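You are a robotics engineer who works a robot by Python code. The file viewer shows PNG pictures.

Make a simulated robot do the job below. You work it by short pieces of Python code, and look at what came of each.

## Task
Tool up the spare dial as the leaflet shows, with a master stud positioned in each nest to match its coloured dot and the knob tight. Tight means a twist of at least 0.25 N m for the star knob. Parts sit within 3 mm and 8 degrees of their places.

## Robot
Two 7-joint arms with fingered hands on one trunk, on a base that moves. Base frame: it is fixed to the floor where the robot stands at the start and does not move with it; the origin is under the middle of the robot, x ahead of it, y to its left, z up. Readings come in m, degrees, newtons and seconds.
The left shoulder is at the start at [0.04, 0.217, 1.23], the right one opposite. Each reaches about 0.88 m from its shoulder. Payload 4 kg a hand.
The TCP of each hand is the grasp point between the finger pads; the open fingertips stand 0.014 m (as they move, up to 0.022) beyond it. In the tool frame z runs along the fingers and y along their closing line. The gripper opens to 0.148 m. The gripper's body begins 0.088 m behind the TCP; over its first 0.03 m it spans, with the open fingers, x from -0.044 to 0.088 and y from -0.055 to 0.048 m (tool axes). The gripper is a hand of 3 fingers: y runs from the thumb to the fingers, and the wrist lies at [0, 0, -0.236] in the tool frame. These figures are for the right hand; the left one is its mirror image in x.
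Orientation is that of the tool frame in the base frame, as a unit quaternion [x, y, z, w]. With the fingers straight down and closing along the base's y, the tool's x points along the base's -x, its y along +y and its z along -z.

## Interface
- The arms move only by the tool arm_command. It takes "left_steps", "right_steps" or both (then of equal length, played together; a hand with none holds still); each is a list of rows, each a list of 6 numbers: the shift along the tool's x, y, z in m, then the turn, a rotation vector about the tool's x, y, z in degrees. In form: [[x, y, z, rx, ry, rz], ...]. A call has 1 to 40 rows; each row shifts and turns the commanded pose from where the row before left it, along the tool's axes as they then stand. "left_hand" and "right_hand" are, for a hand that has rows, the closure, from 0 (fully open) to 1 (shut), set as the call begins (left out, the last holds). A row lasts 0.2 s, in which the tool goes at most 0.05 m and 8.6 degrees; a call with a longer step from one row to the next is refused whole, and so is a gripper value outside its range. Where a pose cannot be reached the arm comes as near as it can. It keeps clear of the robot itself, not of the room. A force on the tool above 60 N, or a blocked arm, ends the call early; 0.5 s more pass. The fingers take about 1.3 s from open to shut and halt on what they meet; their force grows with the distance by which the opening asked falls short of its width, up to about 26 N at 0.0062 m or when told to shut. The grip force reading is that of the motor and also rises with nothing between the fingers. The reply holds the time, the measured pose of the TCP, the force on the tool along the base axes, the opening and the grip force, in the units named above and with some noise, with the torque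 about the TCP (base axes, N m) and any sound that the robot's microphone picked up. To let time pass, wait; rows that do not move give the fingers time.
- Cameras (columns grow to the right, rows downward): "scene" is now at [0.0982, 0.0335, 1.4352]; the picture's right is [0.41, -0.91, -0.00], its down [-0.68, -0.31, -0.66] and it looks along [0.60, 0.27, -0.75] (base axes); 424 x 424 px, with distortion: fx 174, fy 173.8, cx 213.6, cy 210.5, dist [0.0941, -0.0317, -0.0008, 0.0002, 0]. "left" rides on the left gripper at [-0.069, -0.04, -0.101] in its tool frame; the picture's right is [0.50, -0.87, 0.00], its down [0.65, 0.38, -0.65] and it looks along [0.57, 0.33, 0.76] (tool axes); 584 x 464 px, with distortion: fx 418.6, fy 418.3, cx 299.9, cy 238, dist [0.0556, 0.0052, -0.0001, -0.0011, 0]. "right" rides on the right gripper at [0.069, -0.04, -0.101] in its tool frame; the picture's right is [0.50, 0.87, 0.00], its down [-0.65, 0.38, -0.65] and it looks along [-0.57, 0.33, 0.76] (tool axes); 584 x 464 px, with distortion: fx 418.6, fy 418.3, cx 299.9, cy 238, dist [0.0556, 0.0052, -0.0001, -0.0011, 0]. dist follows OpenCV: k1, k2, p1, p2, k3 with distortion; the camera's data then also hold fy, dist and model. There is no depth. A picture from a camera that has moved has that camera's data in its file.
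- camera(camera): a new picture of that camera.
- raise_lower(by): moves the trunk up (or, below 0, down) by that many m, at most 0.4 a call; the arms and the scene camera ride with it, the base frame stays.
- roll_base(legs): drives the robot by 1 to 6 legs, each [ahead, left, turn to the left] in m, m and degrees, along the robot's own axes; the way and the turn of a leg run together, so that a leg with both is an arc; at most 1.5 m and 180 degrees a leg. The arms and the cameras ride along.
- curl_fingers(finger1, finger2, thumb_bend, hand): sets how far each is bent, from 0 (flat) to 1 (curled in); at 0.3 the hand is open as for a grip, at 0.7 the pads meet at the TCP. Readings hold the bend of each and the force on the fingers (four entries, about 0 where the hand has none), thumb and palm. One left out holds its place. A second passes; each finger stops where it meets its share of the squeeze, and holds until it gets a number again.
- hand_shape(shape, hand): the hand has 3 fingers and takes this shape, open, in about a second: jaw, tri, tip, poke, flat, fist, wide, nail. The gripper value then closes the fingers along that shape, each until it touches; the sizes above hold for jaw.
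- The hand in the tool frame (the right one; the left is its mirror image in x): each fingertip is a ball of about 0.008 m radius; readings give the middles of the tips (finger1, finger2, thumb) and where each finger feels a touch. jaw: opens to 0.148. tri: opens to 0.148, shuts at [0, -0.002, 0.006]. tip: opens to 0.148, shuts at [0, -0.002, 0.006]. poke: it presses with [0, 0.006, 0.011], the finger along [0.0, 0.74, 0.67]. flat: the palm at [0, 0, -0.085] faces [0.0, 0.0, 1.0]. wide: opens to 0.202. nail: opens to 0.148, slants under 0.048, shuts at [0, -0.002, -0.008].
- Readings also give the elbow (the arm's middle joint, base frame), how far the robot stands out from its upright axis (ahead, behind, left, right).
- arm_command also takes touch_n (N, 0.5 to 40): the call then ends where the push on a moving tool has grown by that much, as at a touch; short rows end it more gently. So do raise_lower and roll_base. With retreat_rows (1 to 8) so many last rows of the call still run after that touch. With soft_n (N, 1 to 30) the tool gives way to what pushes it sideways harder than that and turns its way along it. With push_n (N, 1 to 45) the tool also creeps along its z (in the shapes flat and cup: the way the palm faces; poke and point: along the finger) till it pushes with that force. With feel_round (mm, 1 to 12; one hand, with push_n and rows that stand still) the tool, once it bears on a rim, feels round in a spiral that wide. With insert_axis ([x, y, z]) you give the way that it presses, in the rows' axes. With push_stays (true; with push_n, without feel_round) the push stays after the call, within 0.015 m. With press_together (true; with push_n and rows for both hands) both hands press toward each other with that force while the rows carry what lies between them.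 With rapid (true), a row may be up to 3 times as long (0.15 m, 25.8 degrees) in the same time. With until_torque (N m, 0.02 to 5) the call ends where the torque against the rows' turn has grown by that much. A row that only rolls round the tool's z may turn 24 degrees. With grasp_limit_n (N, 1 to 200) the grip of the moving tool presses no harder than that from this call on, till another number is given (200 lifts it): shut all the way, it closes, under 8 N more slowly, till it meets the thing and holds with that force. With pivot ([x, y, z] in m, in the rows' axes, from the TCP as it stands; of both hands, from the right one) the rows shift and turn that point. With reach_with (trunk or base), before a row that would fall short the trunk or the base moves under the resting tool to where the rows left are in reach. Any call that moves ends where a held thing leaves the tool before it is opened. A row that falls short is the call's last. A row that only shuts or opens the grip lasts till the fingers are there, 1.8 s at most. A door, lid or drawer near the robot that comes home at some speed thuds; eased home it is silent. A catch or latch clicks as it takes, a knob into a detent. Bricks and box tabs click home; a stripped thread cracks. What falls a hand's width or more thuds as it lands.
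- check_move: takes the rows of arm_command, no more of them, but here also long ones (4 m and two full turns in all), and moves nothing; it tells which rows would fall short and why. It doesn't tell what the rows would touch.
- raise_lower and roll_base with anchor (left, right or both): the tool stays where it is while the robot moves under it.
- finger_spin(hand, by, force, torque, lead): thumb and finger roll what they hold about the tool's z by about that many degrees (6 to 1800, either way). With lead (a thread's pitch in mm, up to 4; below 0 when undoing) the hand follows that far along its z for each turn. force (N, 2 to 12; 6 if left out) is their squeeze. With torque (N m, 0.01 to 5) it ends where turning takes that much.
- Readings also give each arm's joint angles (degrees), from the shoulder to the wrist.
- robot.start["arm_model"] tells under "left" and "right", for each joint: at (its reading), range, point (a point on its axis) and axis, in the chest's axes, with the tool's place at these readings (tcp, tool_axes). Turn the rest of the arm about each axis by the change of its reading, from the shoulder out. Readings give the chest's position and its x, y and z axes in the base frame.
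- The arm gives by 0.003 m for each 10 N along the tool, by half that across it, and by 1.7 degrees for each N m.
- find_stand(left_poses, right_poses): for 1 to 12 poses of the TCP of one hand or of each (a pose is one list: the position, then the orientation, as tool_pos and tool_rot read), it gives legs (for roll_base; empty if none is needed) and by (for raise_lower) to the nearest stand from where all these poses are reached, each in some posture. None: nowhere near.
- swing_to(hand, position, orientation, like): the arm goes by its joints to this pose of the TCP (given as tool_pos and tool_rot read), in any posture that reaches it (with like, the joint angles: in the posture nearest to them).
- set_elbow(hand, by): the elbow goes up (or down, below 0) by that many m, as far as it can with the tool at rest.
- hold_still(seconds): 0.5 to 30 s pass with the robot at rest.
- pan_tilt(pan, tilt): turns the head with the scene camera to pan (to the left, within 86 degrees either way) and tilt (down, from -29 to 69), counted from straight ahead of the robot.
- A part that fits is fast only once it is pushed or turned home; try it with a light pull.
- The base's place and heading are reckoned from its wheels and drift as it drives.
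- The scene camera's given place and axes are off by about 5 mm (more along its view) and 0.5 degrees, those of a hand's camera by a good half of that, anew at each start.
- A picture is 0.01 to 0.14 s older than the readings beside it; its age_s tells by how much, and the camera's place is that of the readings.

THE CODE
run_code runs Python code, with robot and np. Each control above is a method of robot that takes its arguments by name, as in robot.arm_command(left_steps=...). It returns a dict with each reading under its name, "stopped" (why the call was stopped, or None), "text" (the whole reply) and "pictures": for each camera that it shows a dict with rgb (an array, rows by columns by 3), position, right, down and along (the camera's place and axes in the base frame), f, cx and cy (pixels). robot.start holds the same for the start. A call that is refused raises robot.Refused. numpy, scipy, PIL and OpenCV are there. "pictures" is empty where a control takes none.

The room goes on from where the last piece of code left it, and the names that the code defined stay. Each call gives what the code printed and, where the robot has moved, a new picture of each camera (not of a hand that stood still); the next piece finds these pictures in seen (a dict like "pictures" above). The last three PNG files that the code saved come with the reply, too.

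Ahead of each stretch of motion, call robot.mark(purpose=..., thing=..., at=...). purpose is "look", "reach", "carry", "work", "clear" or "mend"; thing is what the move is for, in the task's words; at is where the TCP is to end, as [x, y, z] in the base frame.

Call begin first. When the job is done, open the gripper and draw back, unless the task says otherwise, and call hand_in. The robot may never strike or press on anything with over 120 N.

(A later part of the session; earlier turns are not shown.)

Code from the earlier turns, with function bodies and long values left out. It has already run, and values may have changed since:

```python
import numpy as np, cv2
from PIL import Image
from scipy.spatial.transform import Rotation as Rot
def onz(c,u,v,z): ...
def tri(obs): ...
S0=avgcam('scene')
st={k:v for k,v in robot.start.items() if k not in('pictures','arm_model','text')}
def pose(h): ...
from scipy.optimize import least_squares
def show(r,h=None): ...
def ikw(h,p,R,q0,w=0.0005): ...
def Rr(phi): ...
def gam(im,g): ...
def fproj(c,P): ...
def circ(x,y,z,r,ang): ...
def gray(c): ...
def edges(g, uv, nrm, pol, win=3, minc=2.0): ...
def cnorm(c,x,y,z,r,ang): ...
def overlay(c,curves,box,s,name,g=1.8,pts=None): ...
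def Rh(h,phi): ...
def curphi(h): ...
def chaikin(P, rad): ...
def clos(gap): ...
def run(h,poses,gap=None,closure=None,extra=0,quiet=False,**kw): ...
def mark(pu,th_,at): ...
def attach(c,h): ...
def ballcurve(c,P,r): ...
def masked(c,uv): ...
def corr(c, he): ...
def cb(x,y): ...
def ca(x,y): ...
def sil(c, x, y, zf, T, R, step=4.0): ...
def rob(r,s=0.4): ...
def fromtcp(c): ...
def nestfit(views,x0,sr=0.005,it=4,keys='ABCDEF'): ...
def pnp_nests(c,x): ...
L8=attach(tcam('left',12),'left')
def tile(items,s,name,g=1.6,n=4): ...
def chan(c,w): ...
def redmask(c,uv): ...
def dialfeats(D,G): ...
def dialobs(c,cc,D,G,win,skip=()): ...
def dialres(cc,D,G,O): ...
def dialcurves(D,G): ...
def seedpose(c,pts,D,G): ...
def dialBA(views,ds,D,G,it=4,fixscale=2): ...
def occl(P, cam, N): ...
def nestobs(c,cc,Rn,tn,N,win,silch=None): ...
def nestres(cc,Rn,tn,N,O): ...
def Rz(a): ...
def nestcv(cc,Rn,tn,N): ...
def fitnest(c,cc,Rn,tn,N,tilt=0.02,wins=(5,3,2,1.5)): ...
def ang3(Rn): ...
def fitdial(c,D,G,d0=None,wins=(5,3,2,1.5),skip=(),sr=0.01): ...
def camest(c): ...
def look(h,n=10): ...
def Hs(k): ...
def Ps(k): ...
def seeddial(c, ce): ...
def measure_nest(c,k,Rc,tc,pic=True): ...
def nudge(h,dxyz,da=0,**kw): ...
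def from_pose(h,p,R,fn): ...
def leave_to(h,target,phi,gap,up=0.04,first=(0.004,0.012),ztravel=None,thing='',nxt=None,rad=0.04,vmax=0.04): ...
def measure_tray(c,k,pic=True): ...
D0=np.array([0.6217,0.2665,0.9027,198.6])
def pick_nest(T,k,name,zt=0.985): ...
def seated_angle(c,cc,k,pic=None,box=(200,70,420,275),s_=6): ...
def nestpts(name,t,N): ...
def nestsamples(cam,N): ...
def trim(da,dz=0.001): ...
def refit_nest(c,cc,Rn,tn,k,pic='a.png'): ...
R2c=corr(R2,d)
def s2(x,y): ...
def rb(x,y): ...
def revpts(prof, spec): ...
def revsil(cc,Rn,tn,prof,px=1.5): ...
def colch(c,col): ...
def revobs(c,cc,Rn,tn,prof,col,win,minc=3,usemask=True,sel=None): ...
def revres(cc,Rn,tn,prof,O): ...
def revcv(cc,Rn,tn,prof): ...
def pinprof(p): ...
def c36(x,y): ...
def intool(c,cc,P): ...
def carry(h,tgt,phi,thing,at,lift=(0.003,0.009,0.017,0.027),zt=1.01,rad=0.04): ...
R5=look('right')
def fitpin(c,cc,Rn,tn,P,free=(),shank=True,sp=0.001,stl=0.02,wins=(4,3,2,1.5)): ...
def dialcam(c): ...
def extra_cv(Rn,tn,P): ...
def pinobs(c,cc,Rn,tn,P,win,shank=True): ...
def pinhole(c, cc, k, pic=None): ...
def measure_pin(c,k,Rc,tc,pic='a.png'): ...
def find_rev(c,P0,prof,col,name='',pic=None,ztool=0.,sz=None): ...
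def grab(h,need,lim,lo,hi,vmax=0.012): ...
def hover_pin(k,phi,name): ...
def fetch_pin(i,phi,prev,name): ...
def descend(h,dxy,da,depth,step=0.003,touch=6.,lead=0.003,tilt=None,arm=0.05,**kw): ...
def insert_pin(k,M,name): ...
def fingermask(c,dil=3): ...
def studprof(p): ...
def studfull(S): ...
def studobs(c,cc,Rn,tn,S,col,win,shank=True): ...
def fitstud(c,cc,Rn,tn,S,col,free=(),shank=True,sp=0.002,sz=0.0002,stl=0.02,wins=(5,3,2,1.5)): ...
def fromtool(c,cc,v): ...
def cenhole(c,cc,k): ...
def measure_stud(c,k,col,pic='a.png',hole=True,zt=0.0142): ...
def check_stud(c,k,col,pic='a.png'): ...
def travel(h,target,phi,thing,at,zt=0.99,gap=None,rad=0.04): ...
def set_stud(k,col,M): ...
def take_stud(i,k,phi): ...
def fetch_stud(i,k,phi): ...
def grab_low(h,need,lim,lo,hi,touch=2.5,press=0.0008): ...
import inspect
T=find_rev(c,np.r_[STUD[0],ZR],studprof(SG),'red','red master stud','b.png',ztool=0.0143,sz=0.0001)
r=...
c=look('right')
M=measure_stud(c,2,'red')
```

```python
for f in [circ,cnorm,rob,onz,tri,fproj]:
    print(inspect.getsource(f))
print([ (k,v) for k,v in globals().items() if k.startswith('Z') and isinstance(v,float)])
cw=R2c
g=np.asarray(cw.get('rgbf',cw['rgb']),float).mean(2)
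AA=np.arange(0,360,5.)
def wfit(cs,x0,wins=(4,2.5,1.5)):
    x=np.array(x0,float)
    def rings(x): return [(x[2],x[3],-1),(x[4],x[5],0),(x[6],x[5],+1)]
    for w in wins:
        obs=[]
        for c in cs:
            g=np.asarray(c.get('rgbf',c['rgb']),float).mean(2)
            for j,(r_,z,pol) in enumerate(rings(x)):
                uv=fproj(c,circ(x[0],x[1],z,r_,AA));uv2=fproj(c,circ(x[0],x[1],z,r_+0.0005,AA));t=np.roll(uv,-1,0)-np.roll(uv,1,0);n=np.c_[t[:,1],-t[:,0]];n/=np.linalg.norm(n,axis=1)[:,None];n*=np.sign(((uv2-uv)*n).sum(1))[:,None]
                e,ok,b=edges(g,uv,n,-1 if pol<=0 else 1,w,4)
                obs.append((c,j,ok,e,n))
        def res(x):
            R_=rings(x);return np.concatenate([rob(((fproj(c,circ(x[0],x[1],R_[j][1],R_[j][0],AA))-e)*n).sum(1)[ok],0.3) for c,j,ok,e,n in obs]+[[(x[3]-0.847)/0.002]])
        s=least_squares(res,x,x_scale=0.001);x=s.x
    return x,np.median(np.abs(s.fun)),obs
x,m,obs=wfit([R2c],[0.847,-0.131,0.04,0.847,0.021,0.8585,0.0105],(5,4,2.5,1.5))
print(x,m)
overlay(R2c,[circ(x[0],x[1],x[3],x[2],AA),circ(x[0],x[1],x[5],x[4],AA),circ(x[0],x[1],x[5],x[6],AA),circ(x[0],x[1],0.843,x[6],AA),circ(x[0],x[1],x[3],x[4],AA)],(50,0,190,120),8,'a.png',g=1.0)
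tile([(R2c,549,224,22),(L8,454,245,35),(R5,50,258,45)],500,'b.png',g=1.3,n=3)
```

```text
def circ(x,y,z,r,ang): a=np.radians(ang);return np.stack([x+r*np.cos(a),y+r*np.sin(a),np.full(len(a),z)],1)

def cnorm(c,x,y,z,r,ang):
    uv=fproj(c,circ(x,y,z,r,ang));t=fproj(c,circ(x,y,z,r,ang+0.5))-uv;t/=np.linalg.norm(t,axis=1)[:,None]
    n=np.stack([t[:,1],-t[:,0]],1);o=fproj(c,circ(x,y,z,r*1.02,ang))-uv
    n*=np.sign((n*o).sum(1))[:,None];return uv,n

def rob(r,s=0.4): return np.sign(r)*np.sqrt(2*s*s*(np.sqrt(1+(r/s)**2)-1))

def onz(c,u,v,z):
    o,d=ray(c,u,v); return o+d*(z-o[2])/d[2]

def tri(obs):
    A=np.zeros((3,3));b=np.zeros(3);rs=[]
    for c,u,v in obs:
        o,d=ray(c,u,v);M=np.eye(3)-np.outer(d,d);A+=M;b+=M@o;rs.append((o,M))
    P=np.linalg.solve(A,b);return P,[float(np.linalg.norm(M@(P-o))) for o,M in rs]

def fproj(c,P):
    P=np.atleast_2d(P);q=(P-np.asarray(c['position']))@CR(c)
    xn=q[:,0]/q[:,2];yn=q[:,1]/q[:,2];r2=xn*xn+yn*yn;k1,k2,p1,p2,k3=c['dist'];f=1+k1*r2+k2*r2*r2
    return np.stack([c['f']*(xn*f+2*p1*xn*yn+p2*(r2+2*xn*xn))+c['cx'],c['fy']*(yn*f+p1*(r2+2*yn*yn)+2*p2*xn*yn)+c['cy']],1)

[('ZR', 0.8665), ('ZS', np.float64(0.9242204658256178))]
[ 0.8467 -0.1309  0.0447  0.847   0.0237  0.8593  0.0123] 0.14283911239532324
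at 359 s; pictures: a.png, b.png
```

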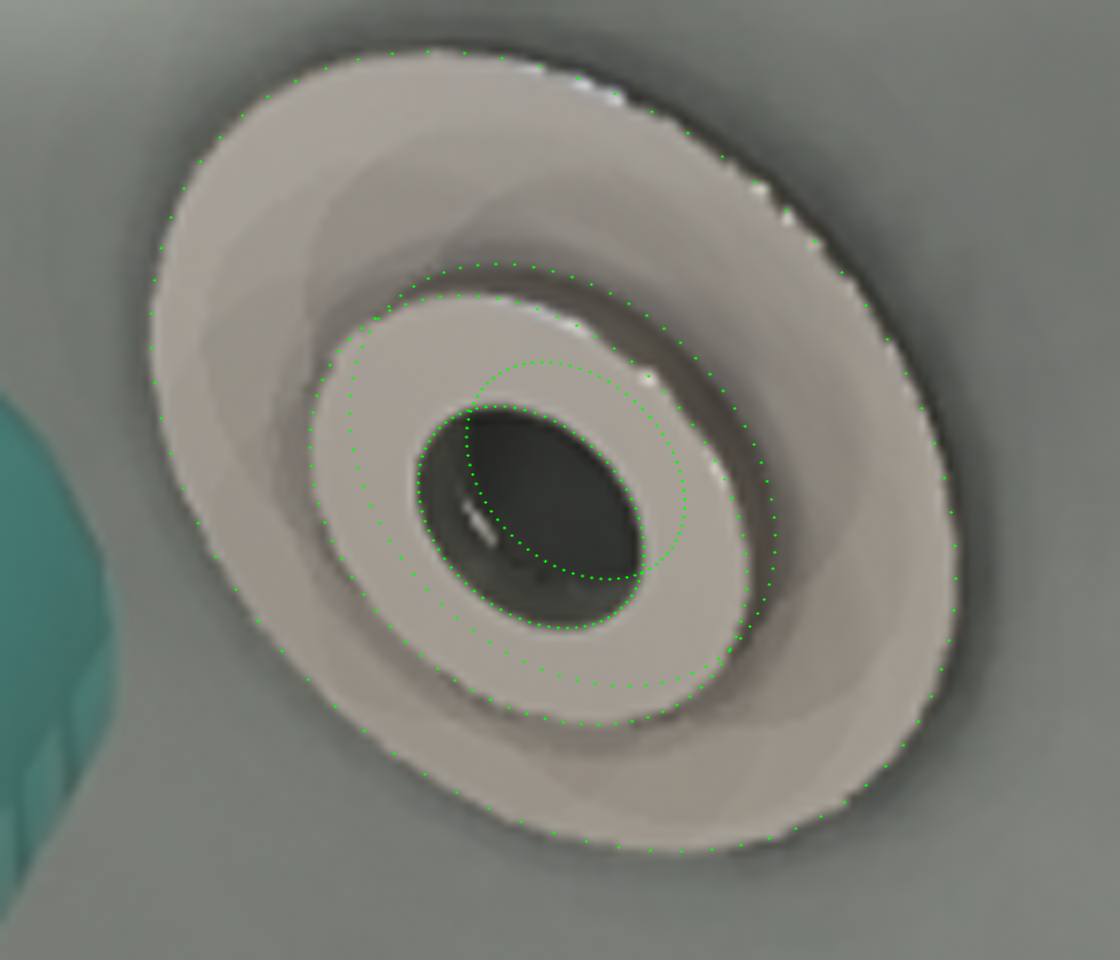

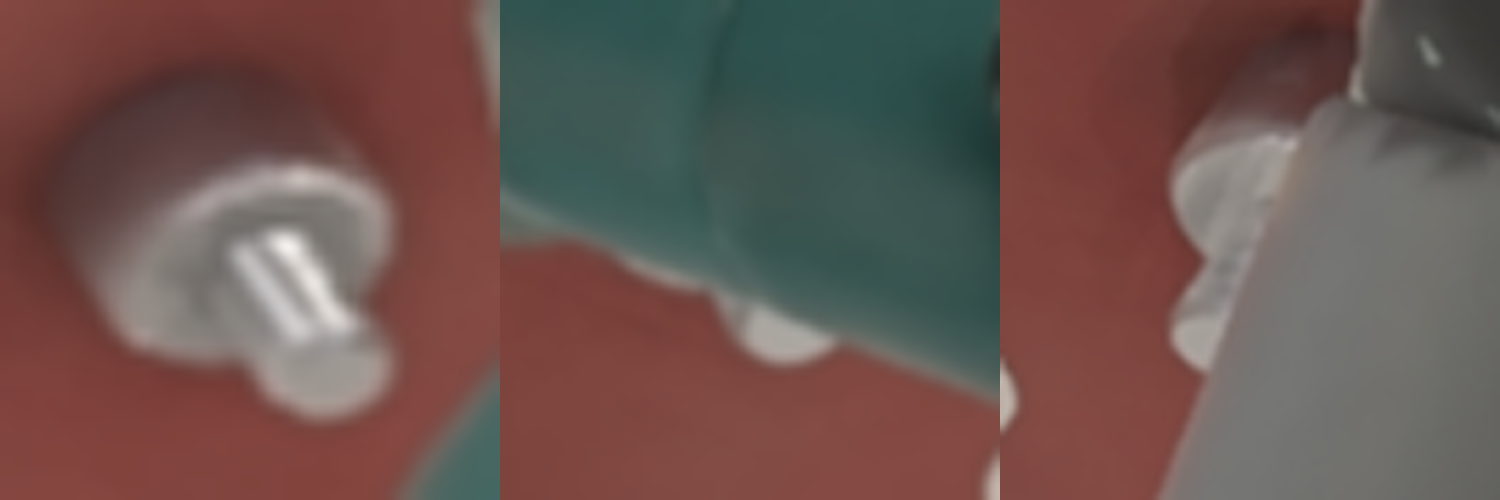

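```python
def ufrom(u0,v0,w,s,U,V): return u0+(U+0.5)*2*w/s-0.5-(w-0.5), v0+(V+0.5)*2*w/s-0.5-(w-0.5)
u,v=ufrom(549,224,22,500,325,375);print(u,v)
for z in (0.930,0.934,0.938,0.942): print(z,fproj(R2c,np.array([D0[0],D0[1],z])))
for z in (0.915,0.918,0.921): print(z,fproj(R2c,np.array([D0[0],D0[1],z])),ufrom(549,224,22,500,255,270))
overlay(R2c,[circ(D0[0],D0[1],0.9027,0.012,AA),circ(D0[0],D0[1],0.9185,0.012,AA),circ(D0[0],D0[1],0.9385,0.005,AA)],(525,200,575,250),18,'a.png',g=1.3)
q=st['right_joint angles'] if 'right_joint angles' in st else None
print(st.keys())
Wp=np.array([0.8467,-0.1309])
for phi in (200,260,320,378.6,440):
    for z in (0.862,0.91):
        print(phi,z,ikw('right',np.r_[Wp,z],Rr(phi),[89.4, 31.5, -98.9, 121.6, -125.6, 99.0, -0.7-(phi-378.6)]))
```

```text
555.644 235.04399999999998
0.93 [[554.7543 232.8789]]
0.934 [[556.6071 235.3892]]
0.938 [[558.4885 237.9362]]
0.942 [[560.3992 240.5207]]
0.915 [[548.05   223.7776]] (549.484, 225.804)
0.918 [[549.361  225.5596]] (549.484, 225.804)
0.921 [[550.6867 227.3604]] (549.484, 225.804)
dict_keys(['stopped', 't', 'left_tool_pos', 'left_tool_rot', 'left_force', 'left_moment', 'left_finger_gap', 'left_gripper_force', 'left_shape', 'left_bend', 'left_finger forces', 'left_fingertips', 'left_joint angles', 'left_elbow', 'right_tool_pos', 'right_tool_rot', 'right_force', 'right_moment', 'right_finger_gap', 'right_gripper_force', 'right_shape', 'right_bend', 'right_finger forces', 'right_fingertips', 'right_joint angles', 'right_elbow', 'trunk travel left (down, up)', 'robot x, y, heading', 'stands out', 'chest position', 'chest axes', 'head pan, tilt', 'text', "left joints allow a turn about the tool's z of", 'left_mean force', 'right_mean force', 'stopped in row 6 (left hand)', 'left_touch', 'stopped in row 4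 (left hand)', 'stopped in row 10 (left hand)', 'stopped in row 11 (left hand)', "right joints allow a turn about the tool's z of", 'right_touch', 'stopped in row 11 (right hand)', 'heard', 'stopped in row 13 (right hand)', 'stopped in row 8 (right hand)', 'stopped in row 12 (right hand)', 'stopped in row 9 (right hand)', 'stopped in row 10 (right hand)'])
200 0.862 (array([  82.801 ,   51.2663, -104.1038,   65.6461, -109.7743,   83.1232,  108.3926]), np.float64(7.777600976970796e-06))
200 0.91 (array([  87.2588,   53.2445, -102.0906,   69.0963, -113.1796,   90.6466,  106.84  ]), np.float64(3.568725194431625e-06))
260 0.862 (array([  81.1206,   51.4981, -100.778 ,   65.6556, -112.2749,   84.881 ,   47.8228]), np.float64(1.8836344395184027e-06))
260 0.91 (array([  87.1177,   53.2628, -101.8244,   69.1055, -113.377 ,   90.791 ,   46.7979]), np.float64(8.80828893880634e-07))
320 0.862 (array([  81.1117,   51.506 , -100.7603,   65.671 , -112.2919,   84.8895,  -12.171 ]), np.float64(1.8064822211919484e-06))
320 0.91 (array([  87.1193,   53.2693, -101.8263,   69.1203, -113.3786,   90.7894,  -13.193 ]), np.float64(8.80530661105892e-07))
378.6 0.862 (array([  81.1112,   51.512 , -100.7597,   65.6768, -112.2931,   84.8889,  -70.7708]), np.float64(2.084495107409203e-06))
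378.6 0.91 (array([  87.1296,   53.2741, -101.8455,   69.1259, -113.3655,   90.7785,  -71.7894]), np.float64(8.90297417489925e-07))
440 0.862 (array([  81.3247,   51.4857, -101.1808,   65.6673, -111.9751,   84.6665, -132.1035]), np.float64(3.4514880663055303e-06))
440 0.91 (array([  87.1191,   53.2749, -101.8265,   69.1167, -113.3773,   90.789 , -133.2021]), np.float64(8.807446360059726e-07))
at 359 s; pictures: a.png
```

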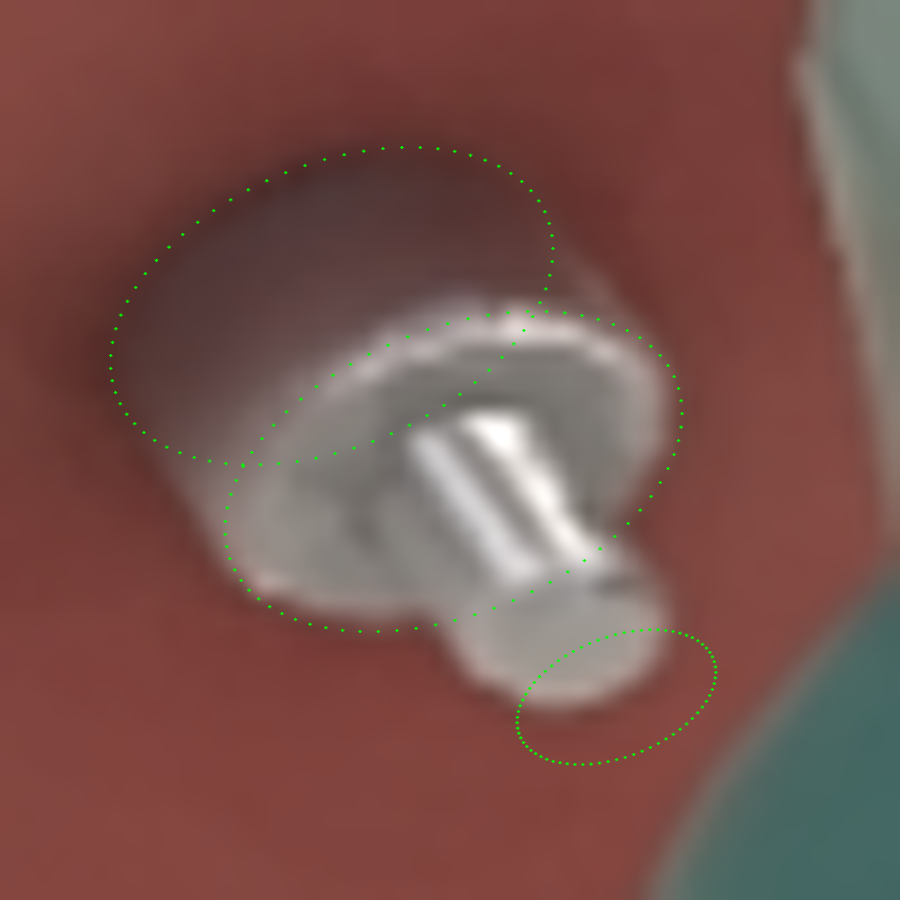

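```python
A_=onz(R2c,95/2,358/2,0.845);B_=onz(R2c,700/2,595/2,0.845);e=(B_-A_)[:2];e/=np.linalg.norm(e);n=np.array([e[1],-e[0]])
print(A_,B_,'washer to leaflet foot',(A_[:2]-Wp)@n,'normal az',np.degrees(np.arctan2(n[1],n[0])))
print(st['left_fingertips'],st['left_finger_gap'],st['right_fingertips'])
```

```text
[ 1.0269 -0.1117  0.845 ] [0.8927 0.2891 0.845 ] washer to leaflet foot 0.17697747377302986 normal az 18.517827174251877
[[-0.0289, 0.016, 0.0056], [0.0296, 0.0164, 0.0056], [-0.0003, -0.0332, 0.0053]] 0.051 [[0.0181, 0.0111, 0.006], [-0.0176, 0.0097, 0.0048], [0.0005, -0.0208, 0.006]]
at 359 s; pictures: none, as the robot has not moved
```

```python
r=travel('right',np.r_[Wp,0.897],378.6,'flanged washer',np.r_[Wp,0.862],zt=0.985,gap=0.068)
print(r['right_fingertips'])
WG=dict(rf=0.0447,rb=0.0237,ri=0.0123,hb=0.0123,hf=0.004)
def wrings(G): return [(G['rf'],0,-1),(G['rb'],G['hb'],-1),(G['ri'],G['hb'],+1)]
AW=np.arange(0,360,4.)
def wpts(Rn,t,r_,z): return circ(0,0,z,r_,AW)@Rn.T+t
def fitwasher(c,cc,t0,G=WG,wins=(14,8,4,2,1.5),stl=0.01,sz=0.003,R0=None,free=False):
    g=gray(c) if False else np.asarray(c['rgbf'],float).mean(2);fingermask(c);x=np.zeros(9);R0=np.eye(3) if R0 is None else R0
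    def un(x):
        G_=dict(G)
        if free: G_['rb']+=x[5];G_['ri']+=x[6];G_['hb']+=x[7]
        return Rot.from_rotvec([x[3],x[4],0]).as_matrix()@R0,t0+x[:3],G_
    for w in wins:
        Rn,t,G_=un(x);obs=[]
        for j,(r_,z,pol) in enumerate(wrings(G_)):
            uv=fproj(cc,wpts(Rn,t,r_,z));uv2=fproj(cc,wpts(Rn,t,r_+0.0005,z));tt=np.roll(uv,-1,0)-np.roll(uv,1,0);n=np.c_[tt[:,1],-tt[:,0]];n/=np.linalg.norm(n,axis=1)[:,None];n*=np.sign(((uv2-uv)*n).sum(1))[:,None]
            e,ok,b=edges(g,uv,n,pol,w,4);ok&=~masked(c,e)&~masked(c,uv);obs.append((ok,e,n))
        def res(x):
            Rn,t,G_=un(x);return np.concatenate([rob(((fproj(cc,wpts(Rn,t,r_,z))-e)*n).sum(1)[ok],0.3) for (r_,z,_),(ok,e,n) in zip(wrings(G_),obs)]+[0.3*x[3:5]/stl,[0.3*x[2]/sz],x[5:]/0.002])
        s=least_squares(res,x,x_scale=0.001);x=s.x
    Rn,t,G_=un(x)
    return Rn,t,G_,np.median(np.abs(s.fun)),np.vstack([e[ok] for ok,e,n in obs])
c=look('right');RW=c;ce=camest(c)
Rn,t,G_,m,pts=fitwasher(c,ce,np.r_[Wp,0.847])
print(t,m,np.degrees(Rn[:2,2]),'in tool',intool(c,ce,t))
overlay(ce,[wpts(Rn,t,r_,z) for r_,z,_ in wrings(G_)],(140,20,470,300),4,'a.png',g=1.2,pts=pts)
```

```text
t 362.5 stopped None
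right p [ 0.8483 -0.1294  0.8967] yaw/tilt [169.    0.1   0. ] F [0.2, 0.7, 0.2] M [-0.05, -0.03, 0.0] gap 0.0671 gf 0.1 ff [0.1, 0.0, 0.1, 0.0, 0.0, 0.0] q [87.4, 53.0, -104.7, 69.3, -110.9, 87.5, -70.5]
  + left_mean force : [-0.2, 0.18, 0.11]
  + right_mean force : [0.27, 0.31, 0.07]
  + right joints allow a turn about the tool's z of : [250.0, -100.0]
[[0.0366, 0.0209, 0.0063], [-0.0362, 0.0213, 0.0054], [0.0004, -0.0418, 0.0055]]
[ 0.845  -0.1322  0.8455] 0.30919315245059154 [0.2174 0.0973] in tool [-0.0025  0.0031  0.05  ]
at 363 s; pictures: scene, right, a.png
```

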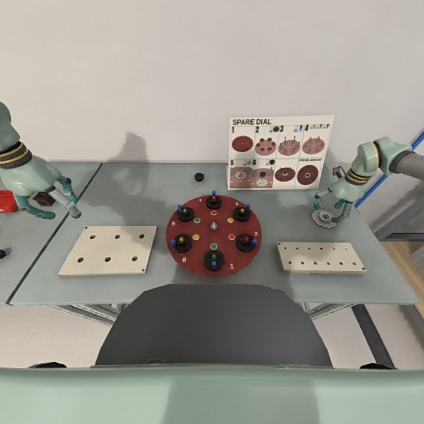

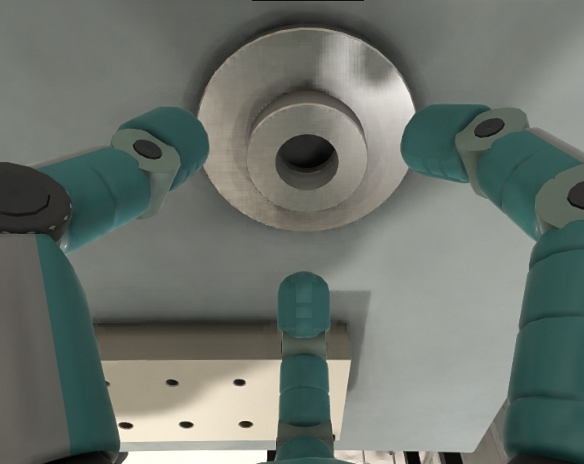

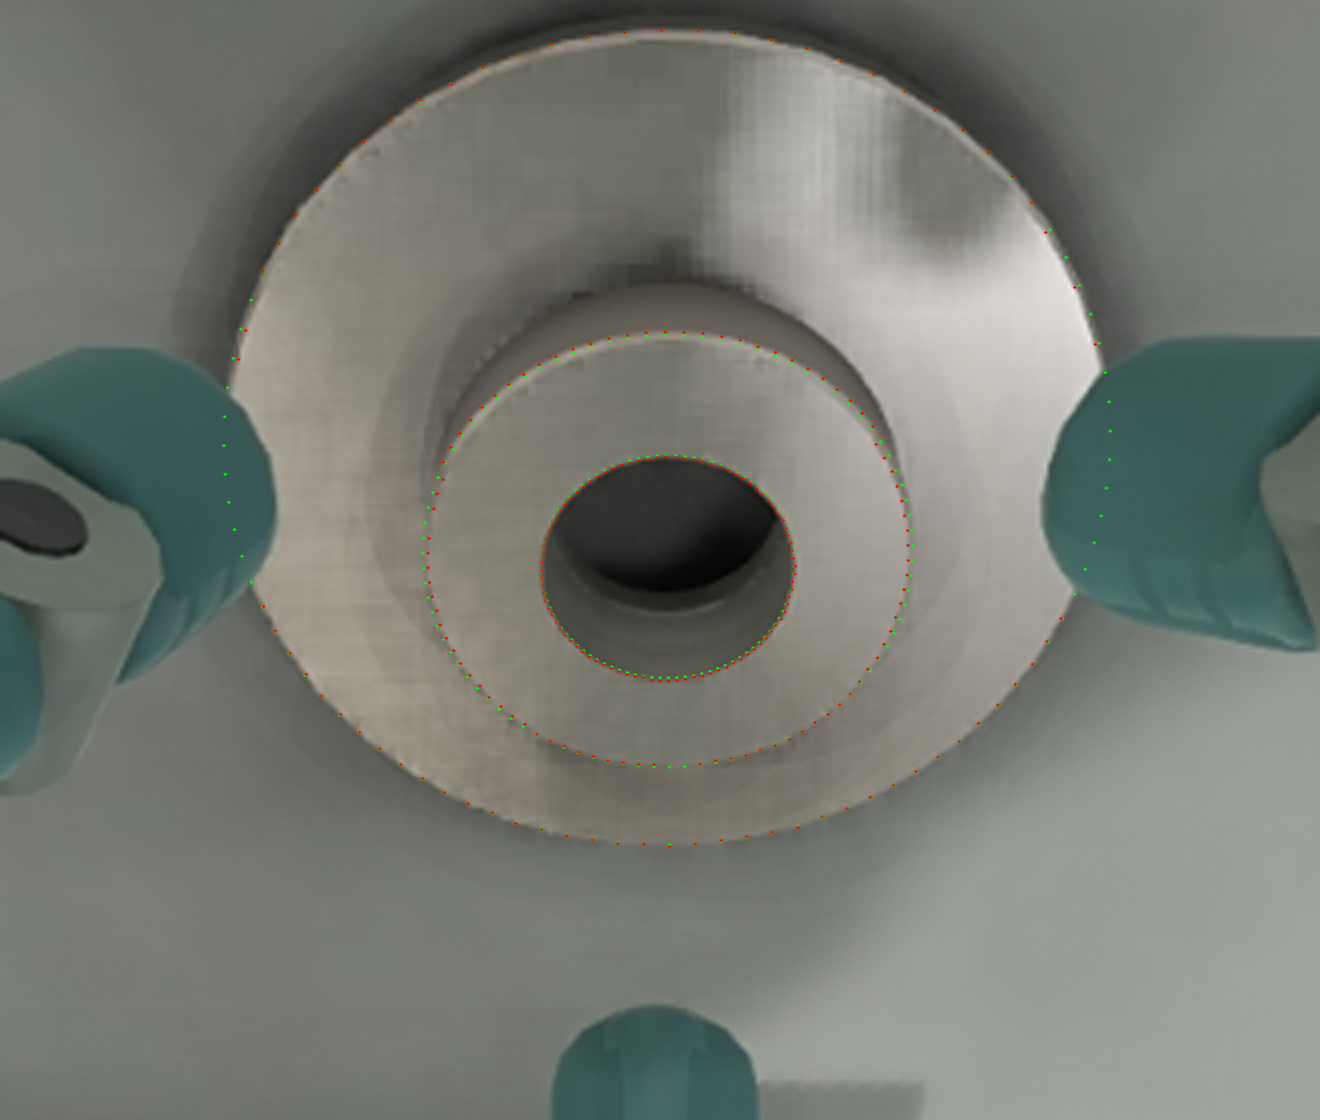

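```python
Rn,t,G_,m,pts=fitwasher(c,ce,t,free=True,wins=(3,2,1.5),sz=0.001);print(t,G_,m);WG=G_
tl=intool(c,ce,t);need=fromtcp(c)['Rt']@(tl-[0,0,0.0143]);print(tl,need)
need[:2]+=0.0004*np.array([np.cos(np.radians(18.6)),np.sin(np.radians(18.6))])
h='right';p,R=pose(h);d=-need[2]
zs=list(np.linspace(0,d-0.004,8)[1:])+[d-0.002,d-0.0005,d+0.0008,d+0.002,d+0.003]
poses=[(p+np.r_[need[:2]*min(1,(i+1)/2.),-z],R) for i,z in enumerate(zs)]
mark('reach','flanged washer',poses[-3][0])
r=run(h,poses,touch_n=2.5,gap=0.060)
r=show(robot.arm_command(right_steps=[[0,0,-0.0004,0,0,0]]+[[0]*6]*4,right_hand=1.0,grasp_limit_n=18),h)
```

```text
[ 0.8448 -0.1323  0.8447] {'rf': 0.0447, 'rb': np.float64(0.02332771813899521), 'ri': np.float64(0.012263945181914563), 'hb': np.float64(0.013200456353093698), 'hf': 0.004} 0.16557211786098375
[-0.0027  0.0032  0.0507] [-0.0033 -0.0026 -0.0364]
t 365.5 stopped stopped in row 12 (right hand): the force on the tool changed by as much as was asked; the commanded pose now lies on the row's line, as far along as the tool got
right p [ 0.8442 -0.1312  0.8612] yaw/tilt [169.    0.1   0. ] F [-0.7, -0.5, 1.1] M [-0.05, 0.01, -0.04] gap 0.0579 gf 0.1 ff [0.8, 0.6, 0.0, 0.0, 0.1, 0.0] q [83.1, 52.3, -104.0, 67.8, -110.5, 83.3, -69.3]
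  + right_touch : [[0.0326, 0.0192, 0.0157], [-0.0321, 0.0204, 0.0154], None]
  + right joints allow a turn about the tool's z of : [250.0, -100.0]
  + stopped in row 12 (right hand) : the force on the tool changed by as much as was asked; the commanded pose now lies on the row's line, as far along as the tool got
t 366.9 stopped None
right p [ 0.8436 -0.1316  0.8605] yaw/tilt [169.    0.1   0. ] F [-0.1, 0.3, 0.8] M [0.01, -0.02, 0.0] gap 0.0407 gf 17.8 ff [16.5, 15.3, 0.0, 0.0, 16.8, 0.1] q [83.1, 52.5, -104.0, 68.2, -110.5, 83.3, -69.2]
  + left_mean force : [-0.16, -0.08, -0.32]
  + right_mean force : [-0.51, 0.27, 0.07]
  + right_touch : [[0.022, 0.014, 0.006], [-0.02, 0.0126, 0.0064], [0.0007, -0.0216, 0.0065]]
  + right joints allow a turn about the tool's z of : [250.0, -100.0]
at 367 s; pictures: scene, right
```

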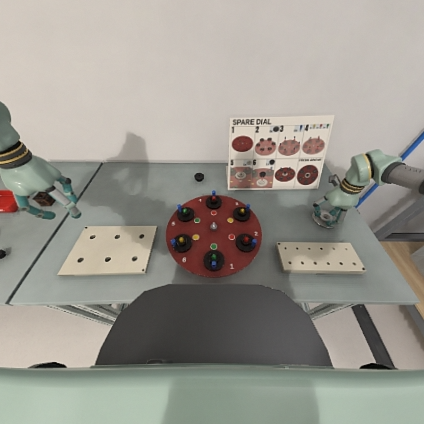

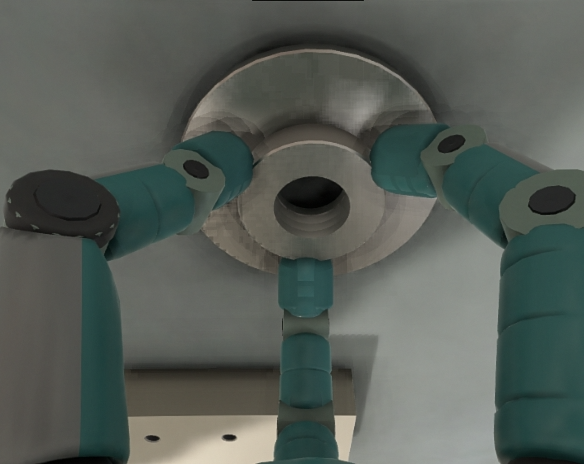

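```python
r=carry('right',np.r_[D0[:2],0.966],378.6,'flanged washer to the centre post',np.r_[D0[:2],0.922],lift=(0.002,0.007,0.016,0.03),zt=1.005)
c=look('right');RW2=c;cc=dialcam(c)
t0=fromtool(c,cc,[0,0,0.0145])
Rn,t,G_,m,pts=fitwasher(c,cc,t0,G=WG,stl=0.02,sz=0.001)
print(t,m,'tilt',np.degrees(Rn[:2,2]),'in tool',intool(c,cc,t),'need',(D0[:2]-t[:2])*1000)
overlay(cc,[wpts(Rn,t,r_,z) for r_,z,_ in wrings(G_)]+[circ(*D0[:2],0.933,0.005,AA),circ(*D0[:2],0.9175,0.012,AA)],(140,20,470,300),4,'a.png',g=1.4,pts=pts)
```

```text
t 372.5 stopped None
right p [0.6242 0.2701 0.9657] yaw/tilt [168.4   0.   -0. ] F [0.0, -0.2, -1.5] M [-0.02, -0.03, -0.02] gap 0.0409 gf 18.1 ff [17.9, 16.2, 0.0, 0.1, 16.6, 0.1] q [91.4, 13.2, -96.3, 98.0, -120.9, 100.9, -6.8]
  + left_mean force : [-0.03, 0.15, -0.19]
  + right_mean force : [-0.16, -0.04, -1.77]
  + right_touch : [[0.022, 0.014, 0.0067], [-0.0194, 0.0134, 0.005], [0.0002, -0.022, 0.007]]
  + right joints allow a turn about the tool's z of : [200.0, -170.0]
dial fit n 44 med 0.34 cam shift mm [0.7 0.2 2.7] rot [ 0.   -0.17 -0.1 ] sd [0.1  0.07 0.04]
[0.6254 0.2687 0.9515] 0.18506419210524944 tilt [1.0727 0.6713] in tool [0.0009 0.0022 0.0166] need [-3.6812 -2.1978]
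at 373 s; pictures: scene, right, a.png
```

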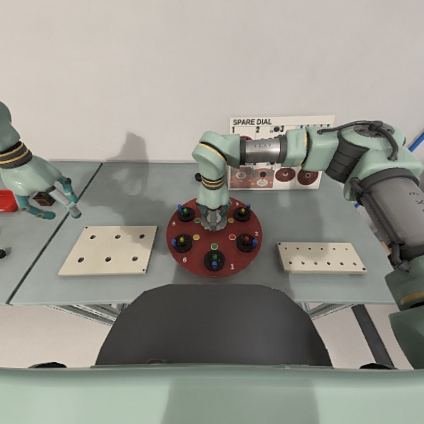

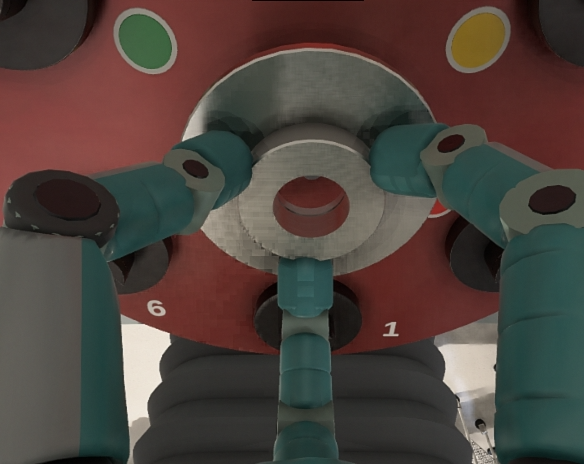

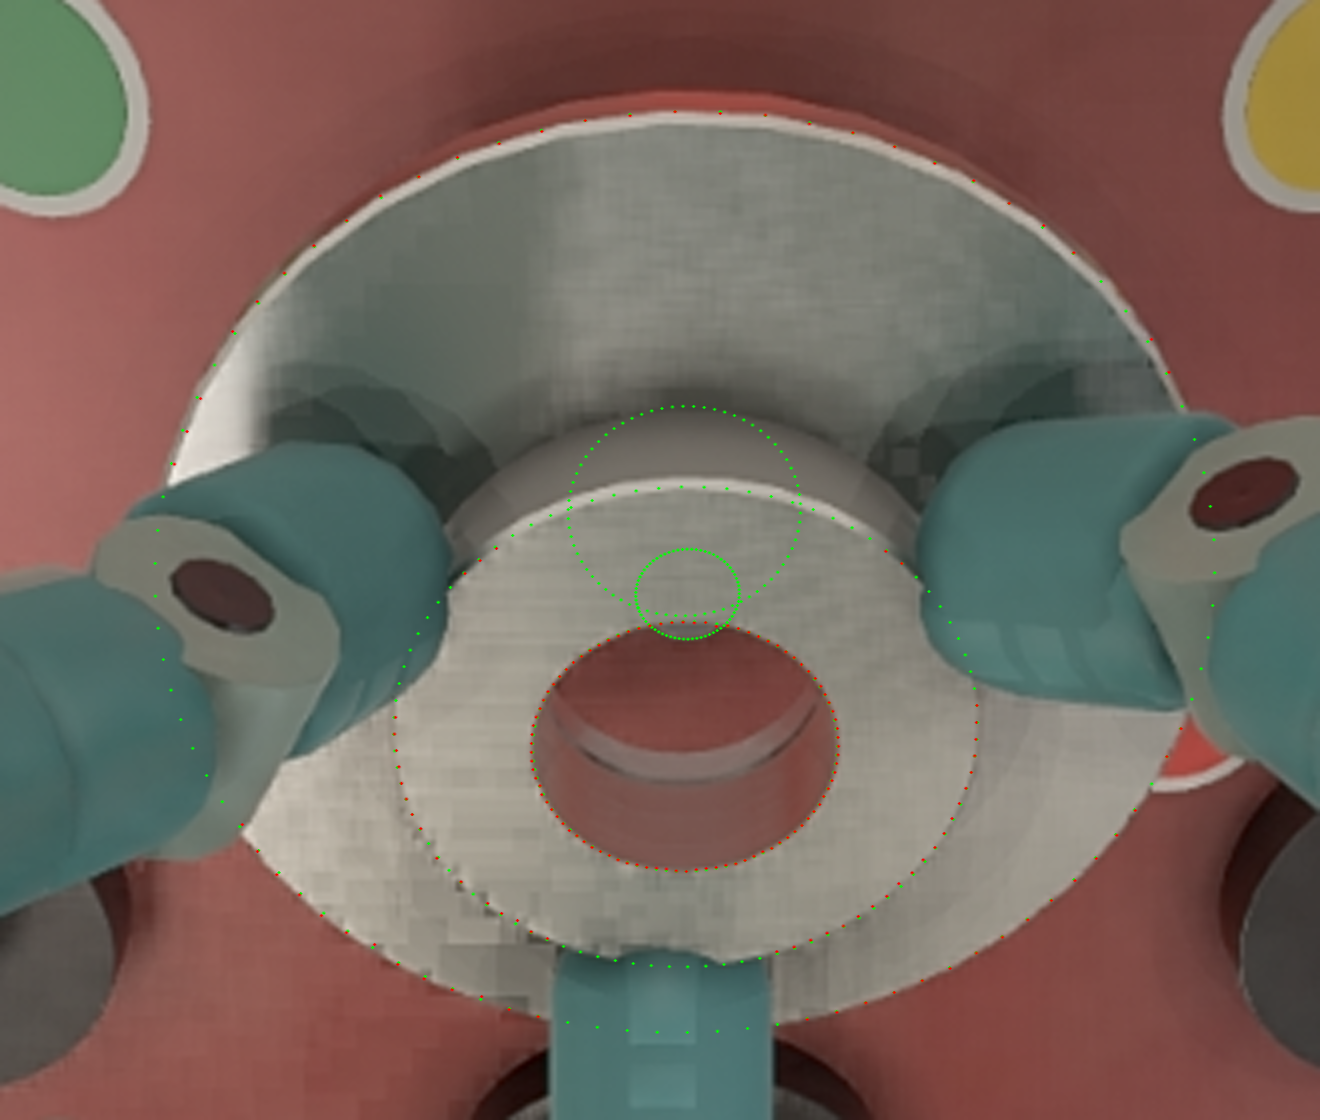

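```python
mark('carry','flanged washer onto the centre post',np.r_[D0[:2],0.921])
r=descend('right',(D0[:2]-t[:2]),0,0.0475,step=0.0035,touch=4,lead=0.010)
c=look('right');cc=dialcam(c)
Rn,t,G_,m,pts=fitwasher(c,cc,fromtool(c,cc,[0.0009,0.0022,0.0166]),G=WG,stl=0.02,sz=0.001,wins=(6,4,2,1.5))
print(t,m,'tilt',np.degrees(Rn[:2,2]),'in tool',intool(c,cc,t),'need',(D0[:2]-t[:2])*1000)
overlay(cc,[wpts(Rn,t,r_,z) for r_,z,_ in wrings(G_)]+[circ(*D0[:2],0.933,0.005,AA),circ(*D0[:2],0.9175,0.012,AA)],(140,20,470,300),4,'a.png',g=1.4,pts=pts)
```

```text
t 376.1 stopped stopped in row 14 (right hand): the force on the tool changed by as much as was asked; the commanded pose now lies on the row's line, as far along as the tool got
right p [0.6209 0.2667 0.9229] yaw/tilt [168.5  -0.    0.1] F [-1.3, 1.9, 0.2] M [0.06, -0.06, 0.01] gap 0.0412 gf 17.7 ff [18.8, 16.6, 0.1, 0.0, 18.6, 0.0] q [87.1, 13.3, -98.5, 98.2, -124.1, 97.4, -4.6]
  + right_touch : [[0.0223, 0.0142, 0.006], [-0.0191, 0.0132, 0.0048], [0.001, -0.0234, 0.006]]
  + right joints allow a turn about the tool's z of : [200.0, -170.0]
  + stopped in row 14 (right hand) : the force on the tool changed by as much as was asked; the commanded pose now lies on the row's line, as far along as the tool got
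dial fit n 62 med 0.27 cam shift mm [-0.2  0.7  2. ] rot [ 0.08 -0.07  0.05] sd [0.07 0.05 0.03]
[0.6219 0.2655 0.9078] 0.2136375472872417 tilt [0.8683 0.5115] in tool [0.001  0.0019 0.0164] need [-0.1993  0.9636]
at 376 s; pictures: scene, right, a.png
```

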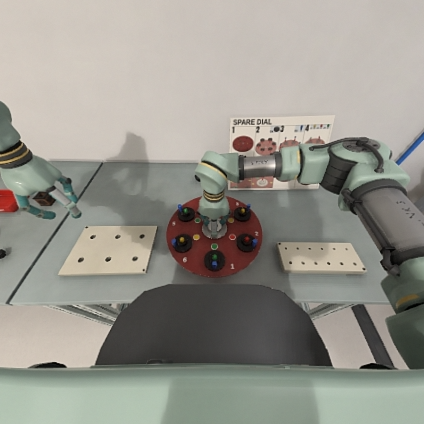

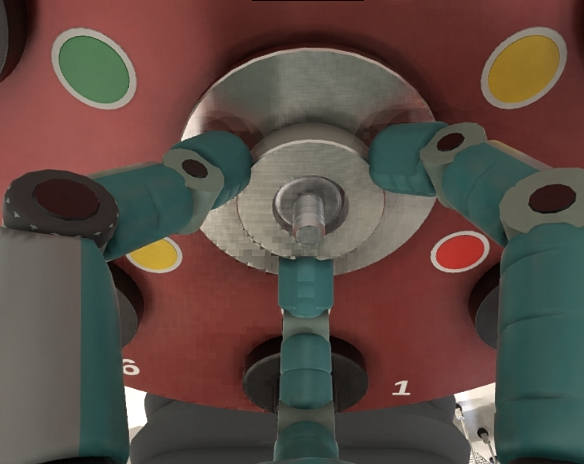

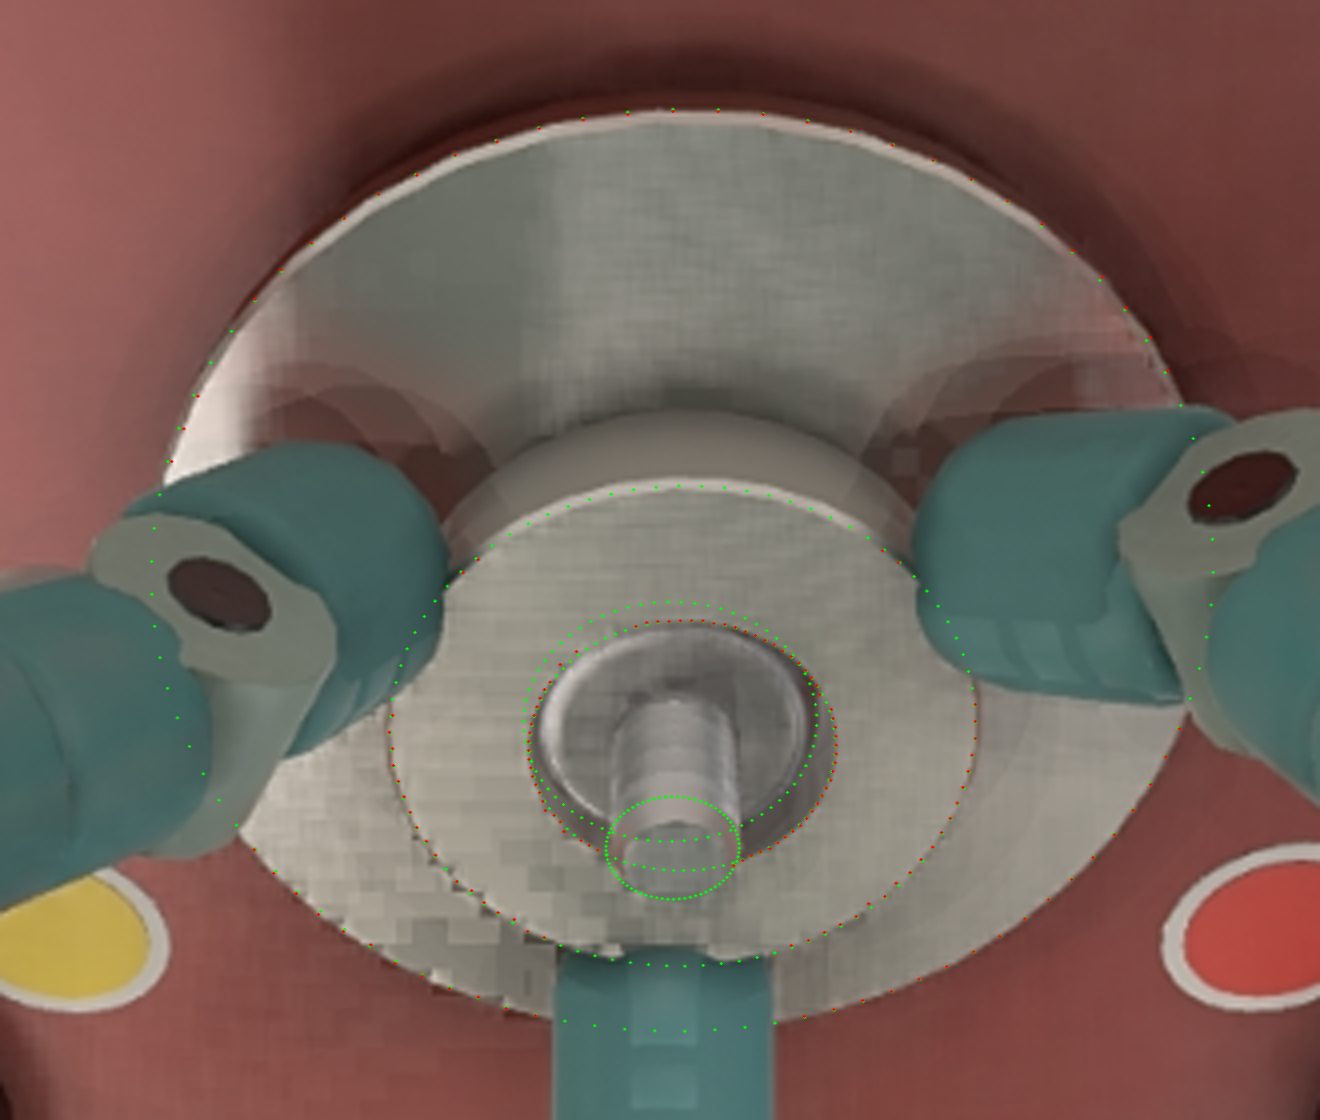

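```python
print(robot.start['stands out'],st['stands out'],st['trunk travel left (down, up)'],st['chest position'],st['robot x, y, heading'])
print(st['right_elbow'],st['left_elbow'],pose('left')[0],st['left_joint angles'])
KN=np.array([0.920,0.4425,0.8675])
def pq(p,R): return list(map(float,p))+list(map(float,R.as_quat()))
for h,phis in (('left',(108,200)),('right',(108,200))):
    for phi in phis:
        ps=[pq(KN+[0,0,-0.002],Rh(h,phi)),pq(KN+[0,0,0.05],Rh(h,phi)),pq(np.r_[D0[:2],0.95],Rh(h,phi))]
        try: print(h,phi,robot.find_stand(**{h+'_poses':ps})['text'])
        except Exception as ex: print(h,ex)
Image.fromarray(S0['rgb']).resize((1272,1272),Image.BICUBIC).save('a.png')
Image.fromarray(gam(np.asarray(RW2['rgbf'],float),1.5)).resize((1168,928),Image.BICUBIC).save('b.png')
```

```text
[0.499, 0.276, 0.582, 0.588] [0.568, 0.276, 0.624, 0.328] [-0.399, 0.107] [0.1896, 0.1266, 1.2271] [0.1866, 0.1214, 17.8]
[0.6502, -0.0105, 1.2051] [0.1913, 0.7036, 1.2771] [0.4617 0.6335 1.0567] [112.0, 69.9, -105.2, 110.1, -118.4, 113.3, 4.5]
left 108 legs: [[0.075, 0.225, 0.0], [0.0, 0.0, -90.0]]
by: -0.2
left 200 legs: [[0.075, 0.225, 0.0], [0.0, 0.0, -90.0]]
by: -0.2
right 108 legs: [[0.075, 0.15, 0.0], [0.0, 0.0, 90.0]]
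by: -0.2
right 200 legs: [[0.075, 0.15, 0.0], [0.0, 0.0, 90.0]]
by: -0.2
at 376 s; pictures: scene, a.png, b.png
```

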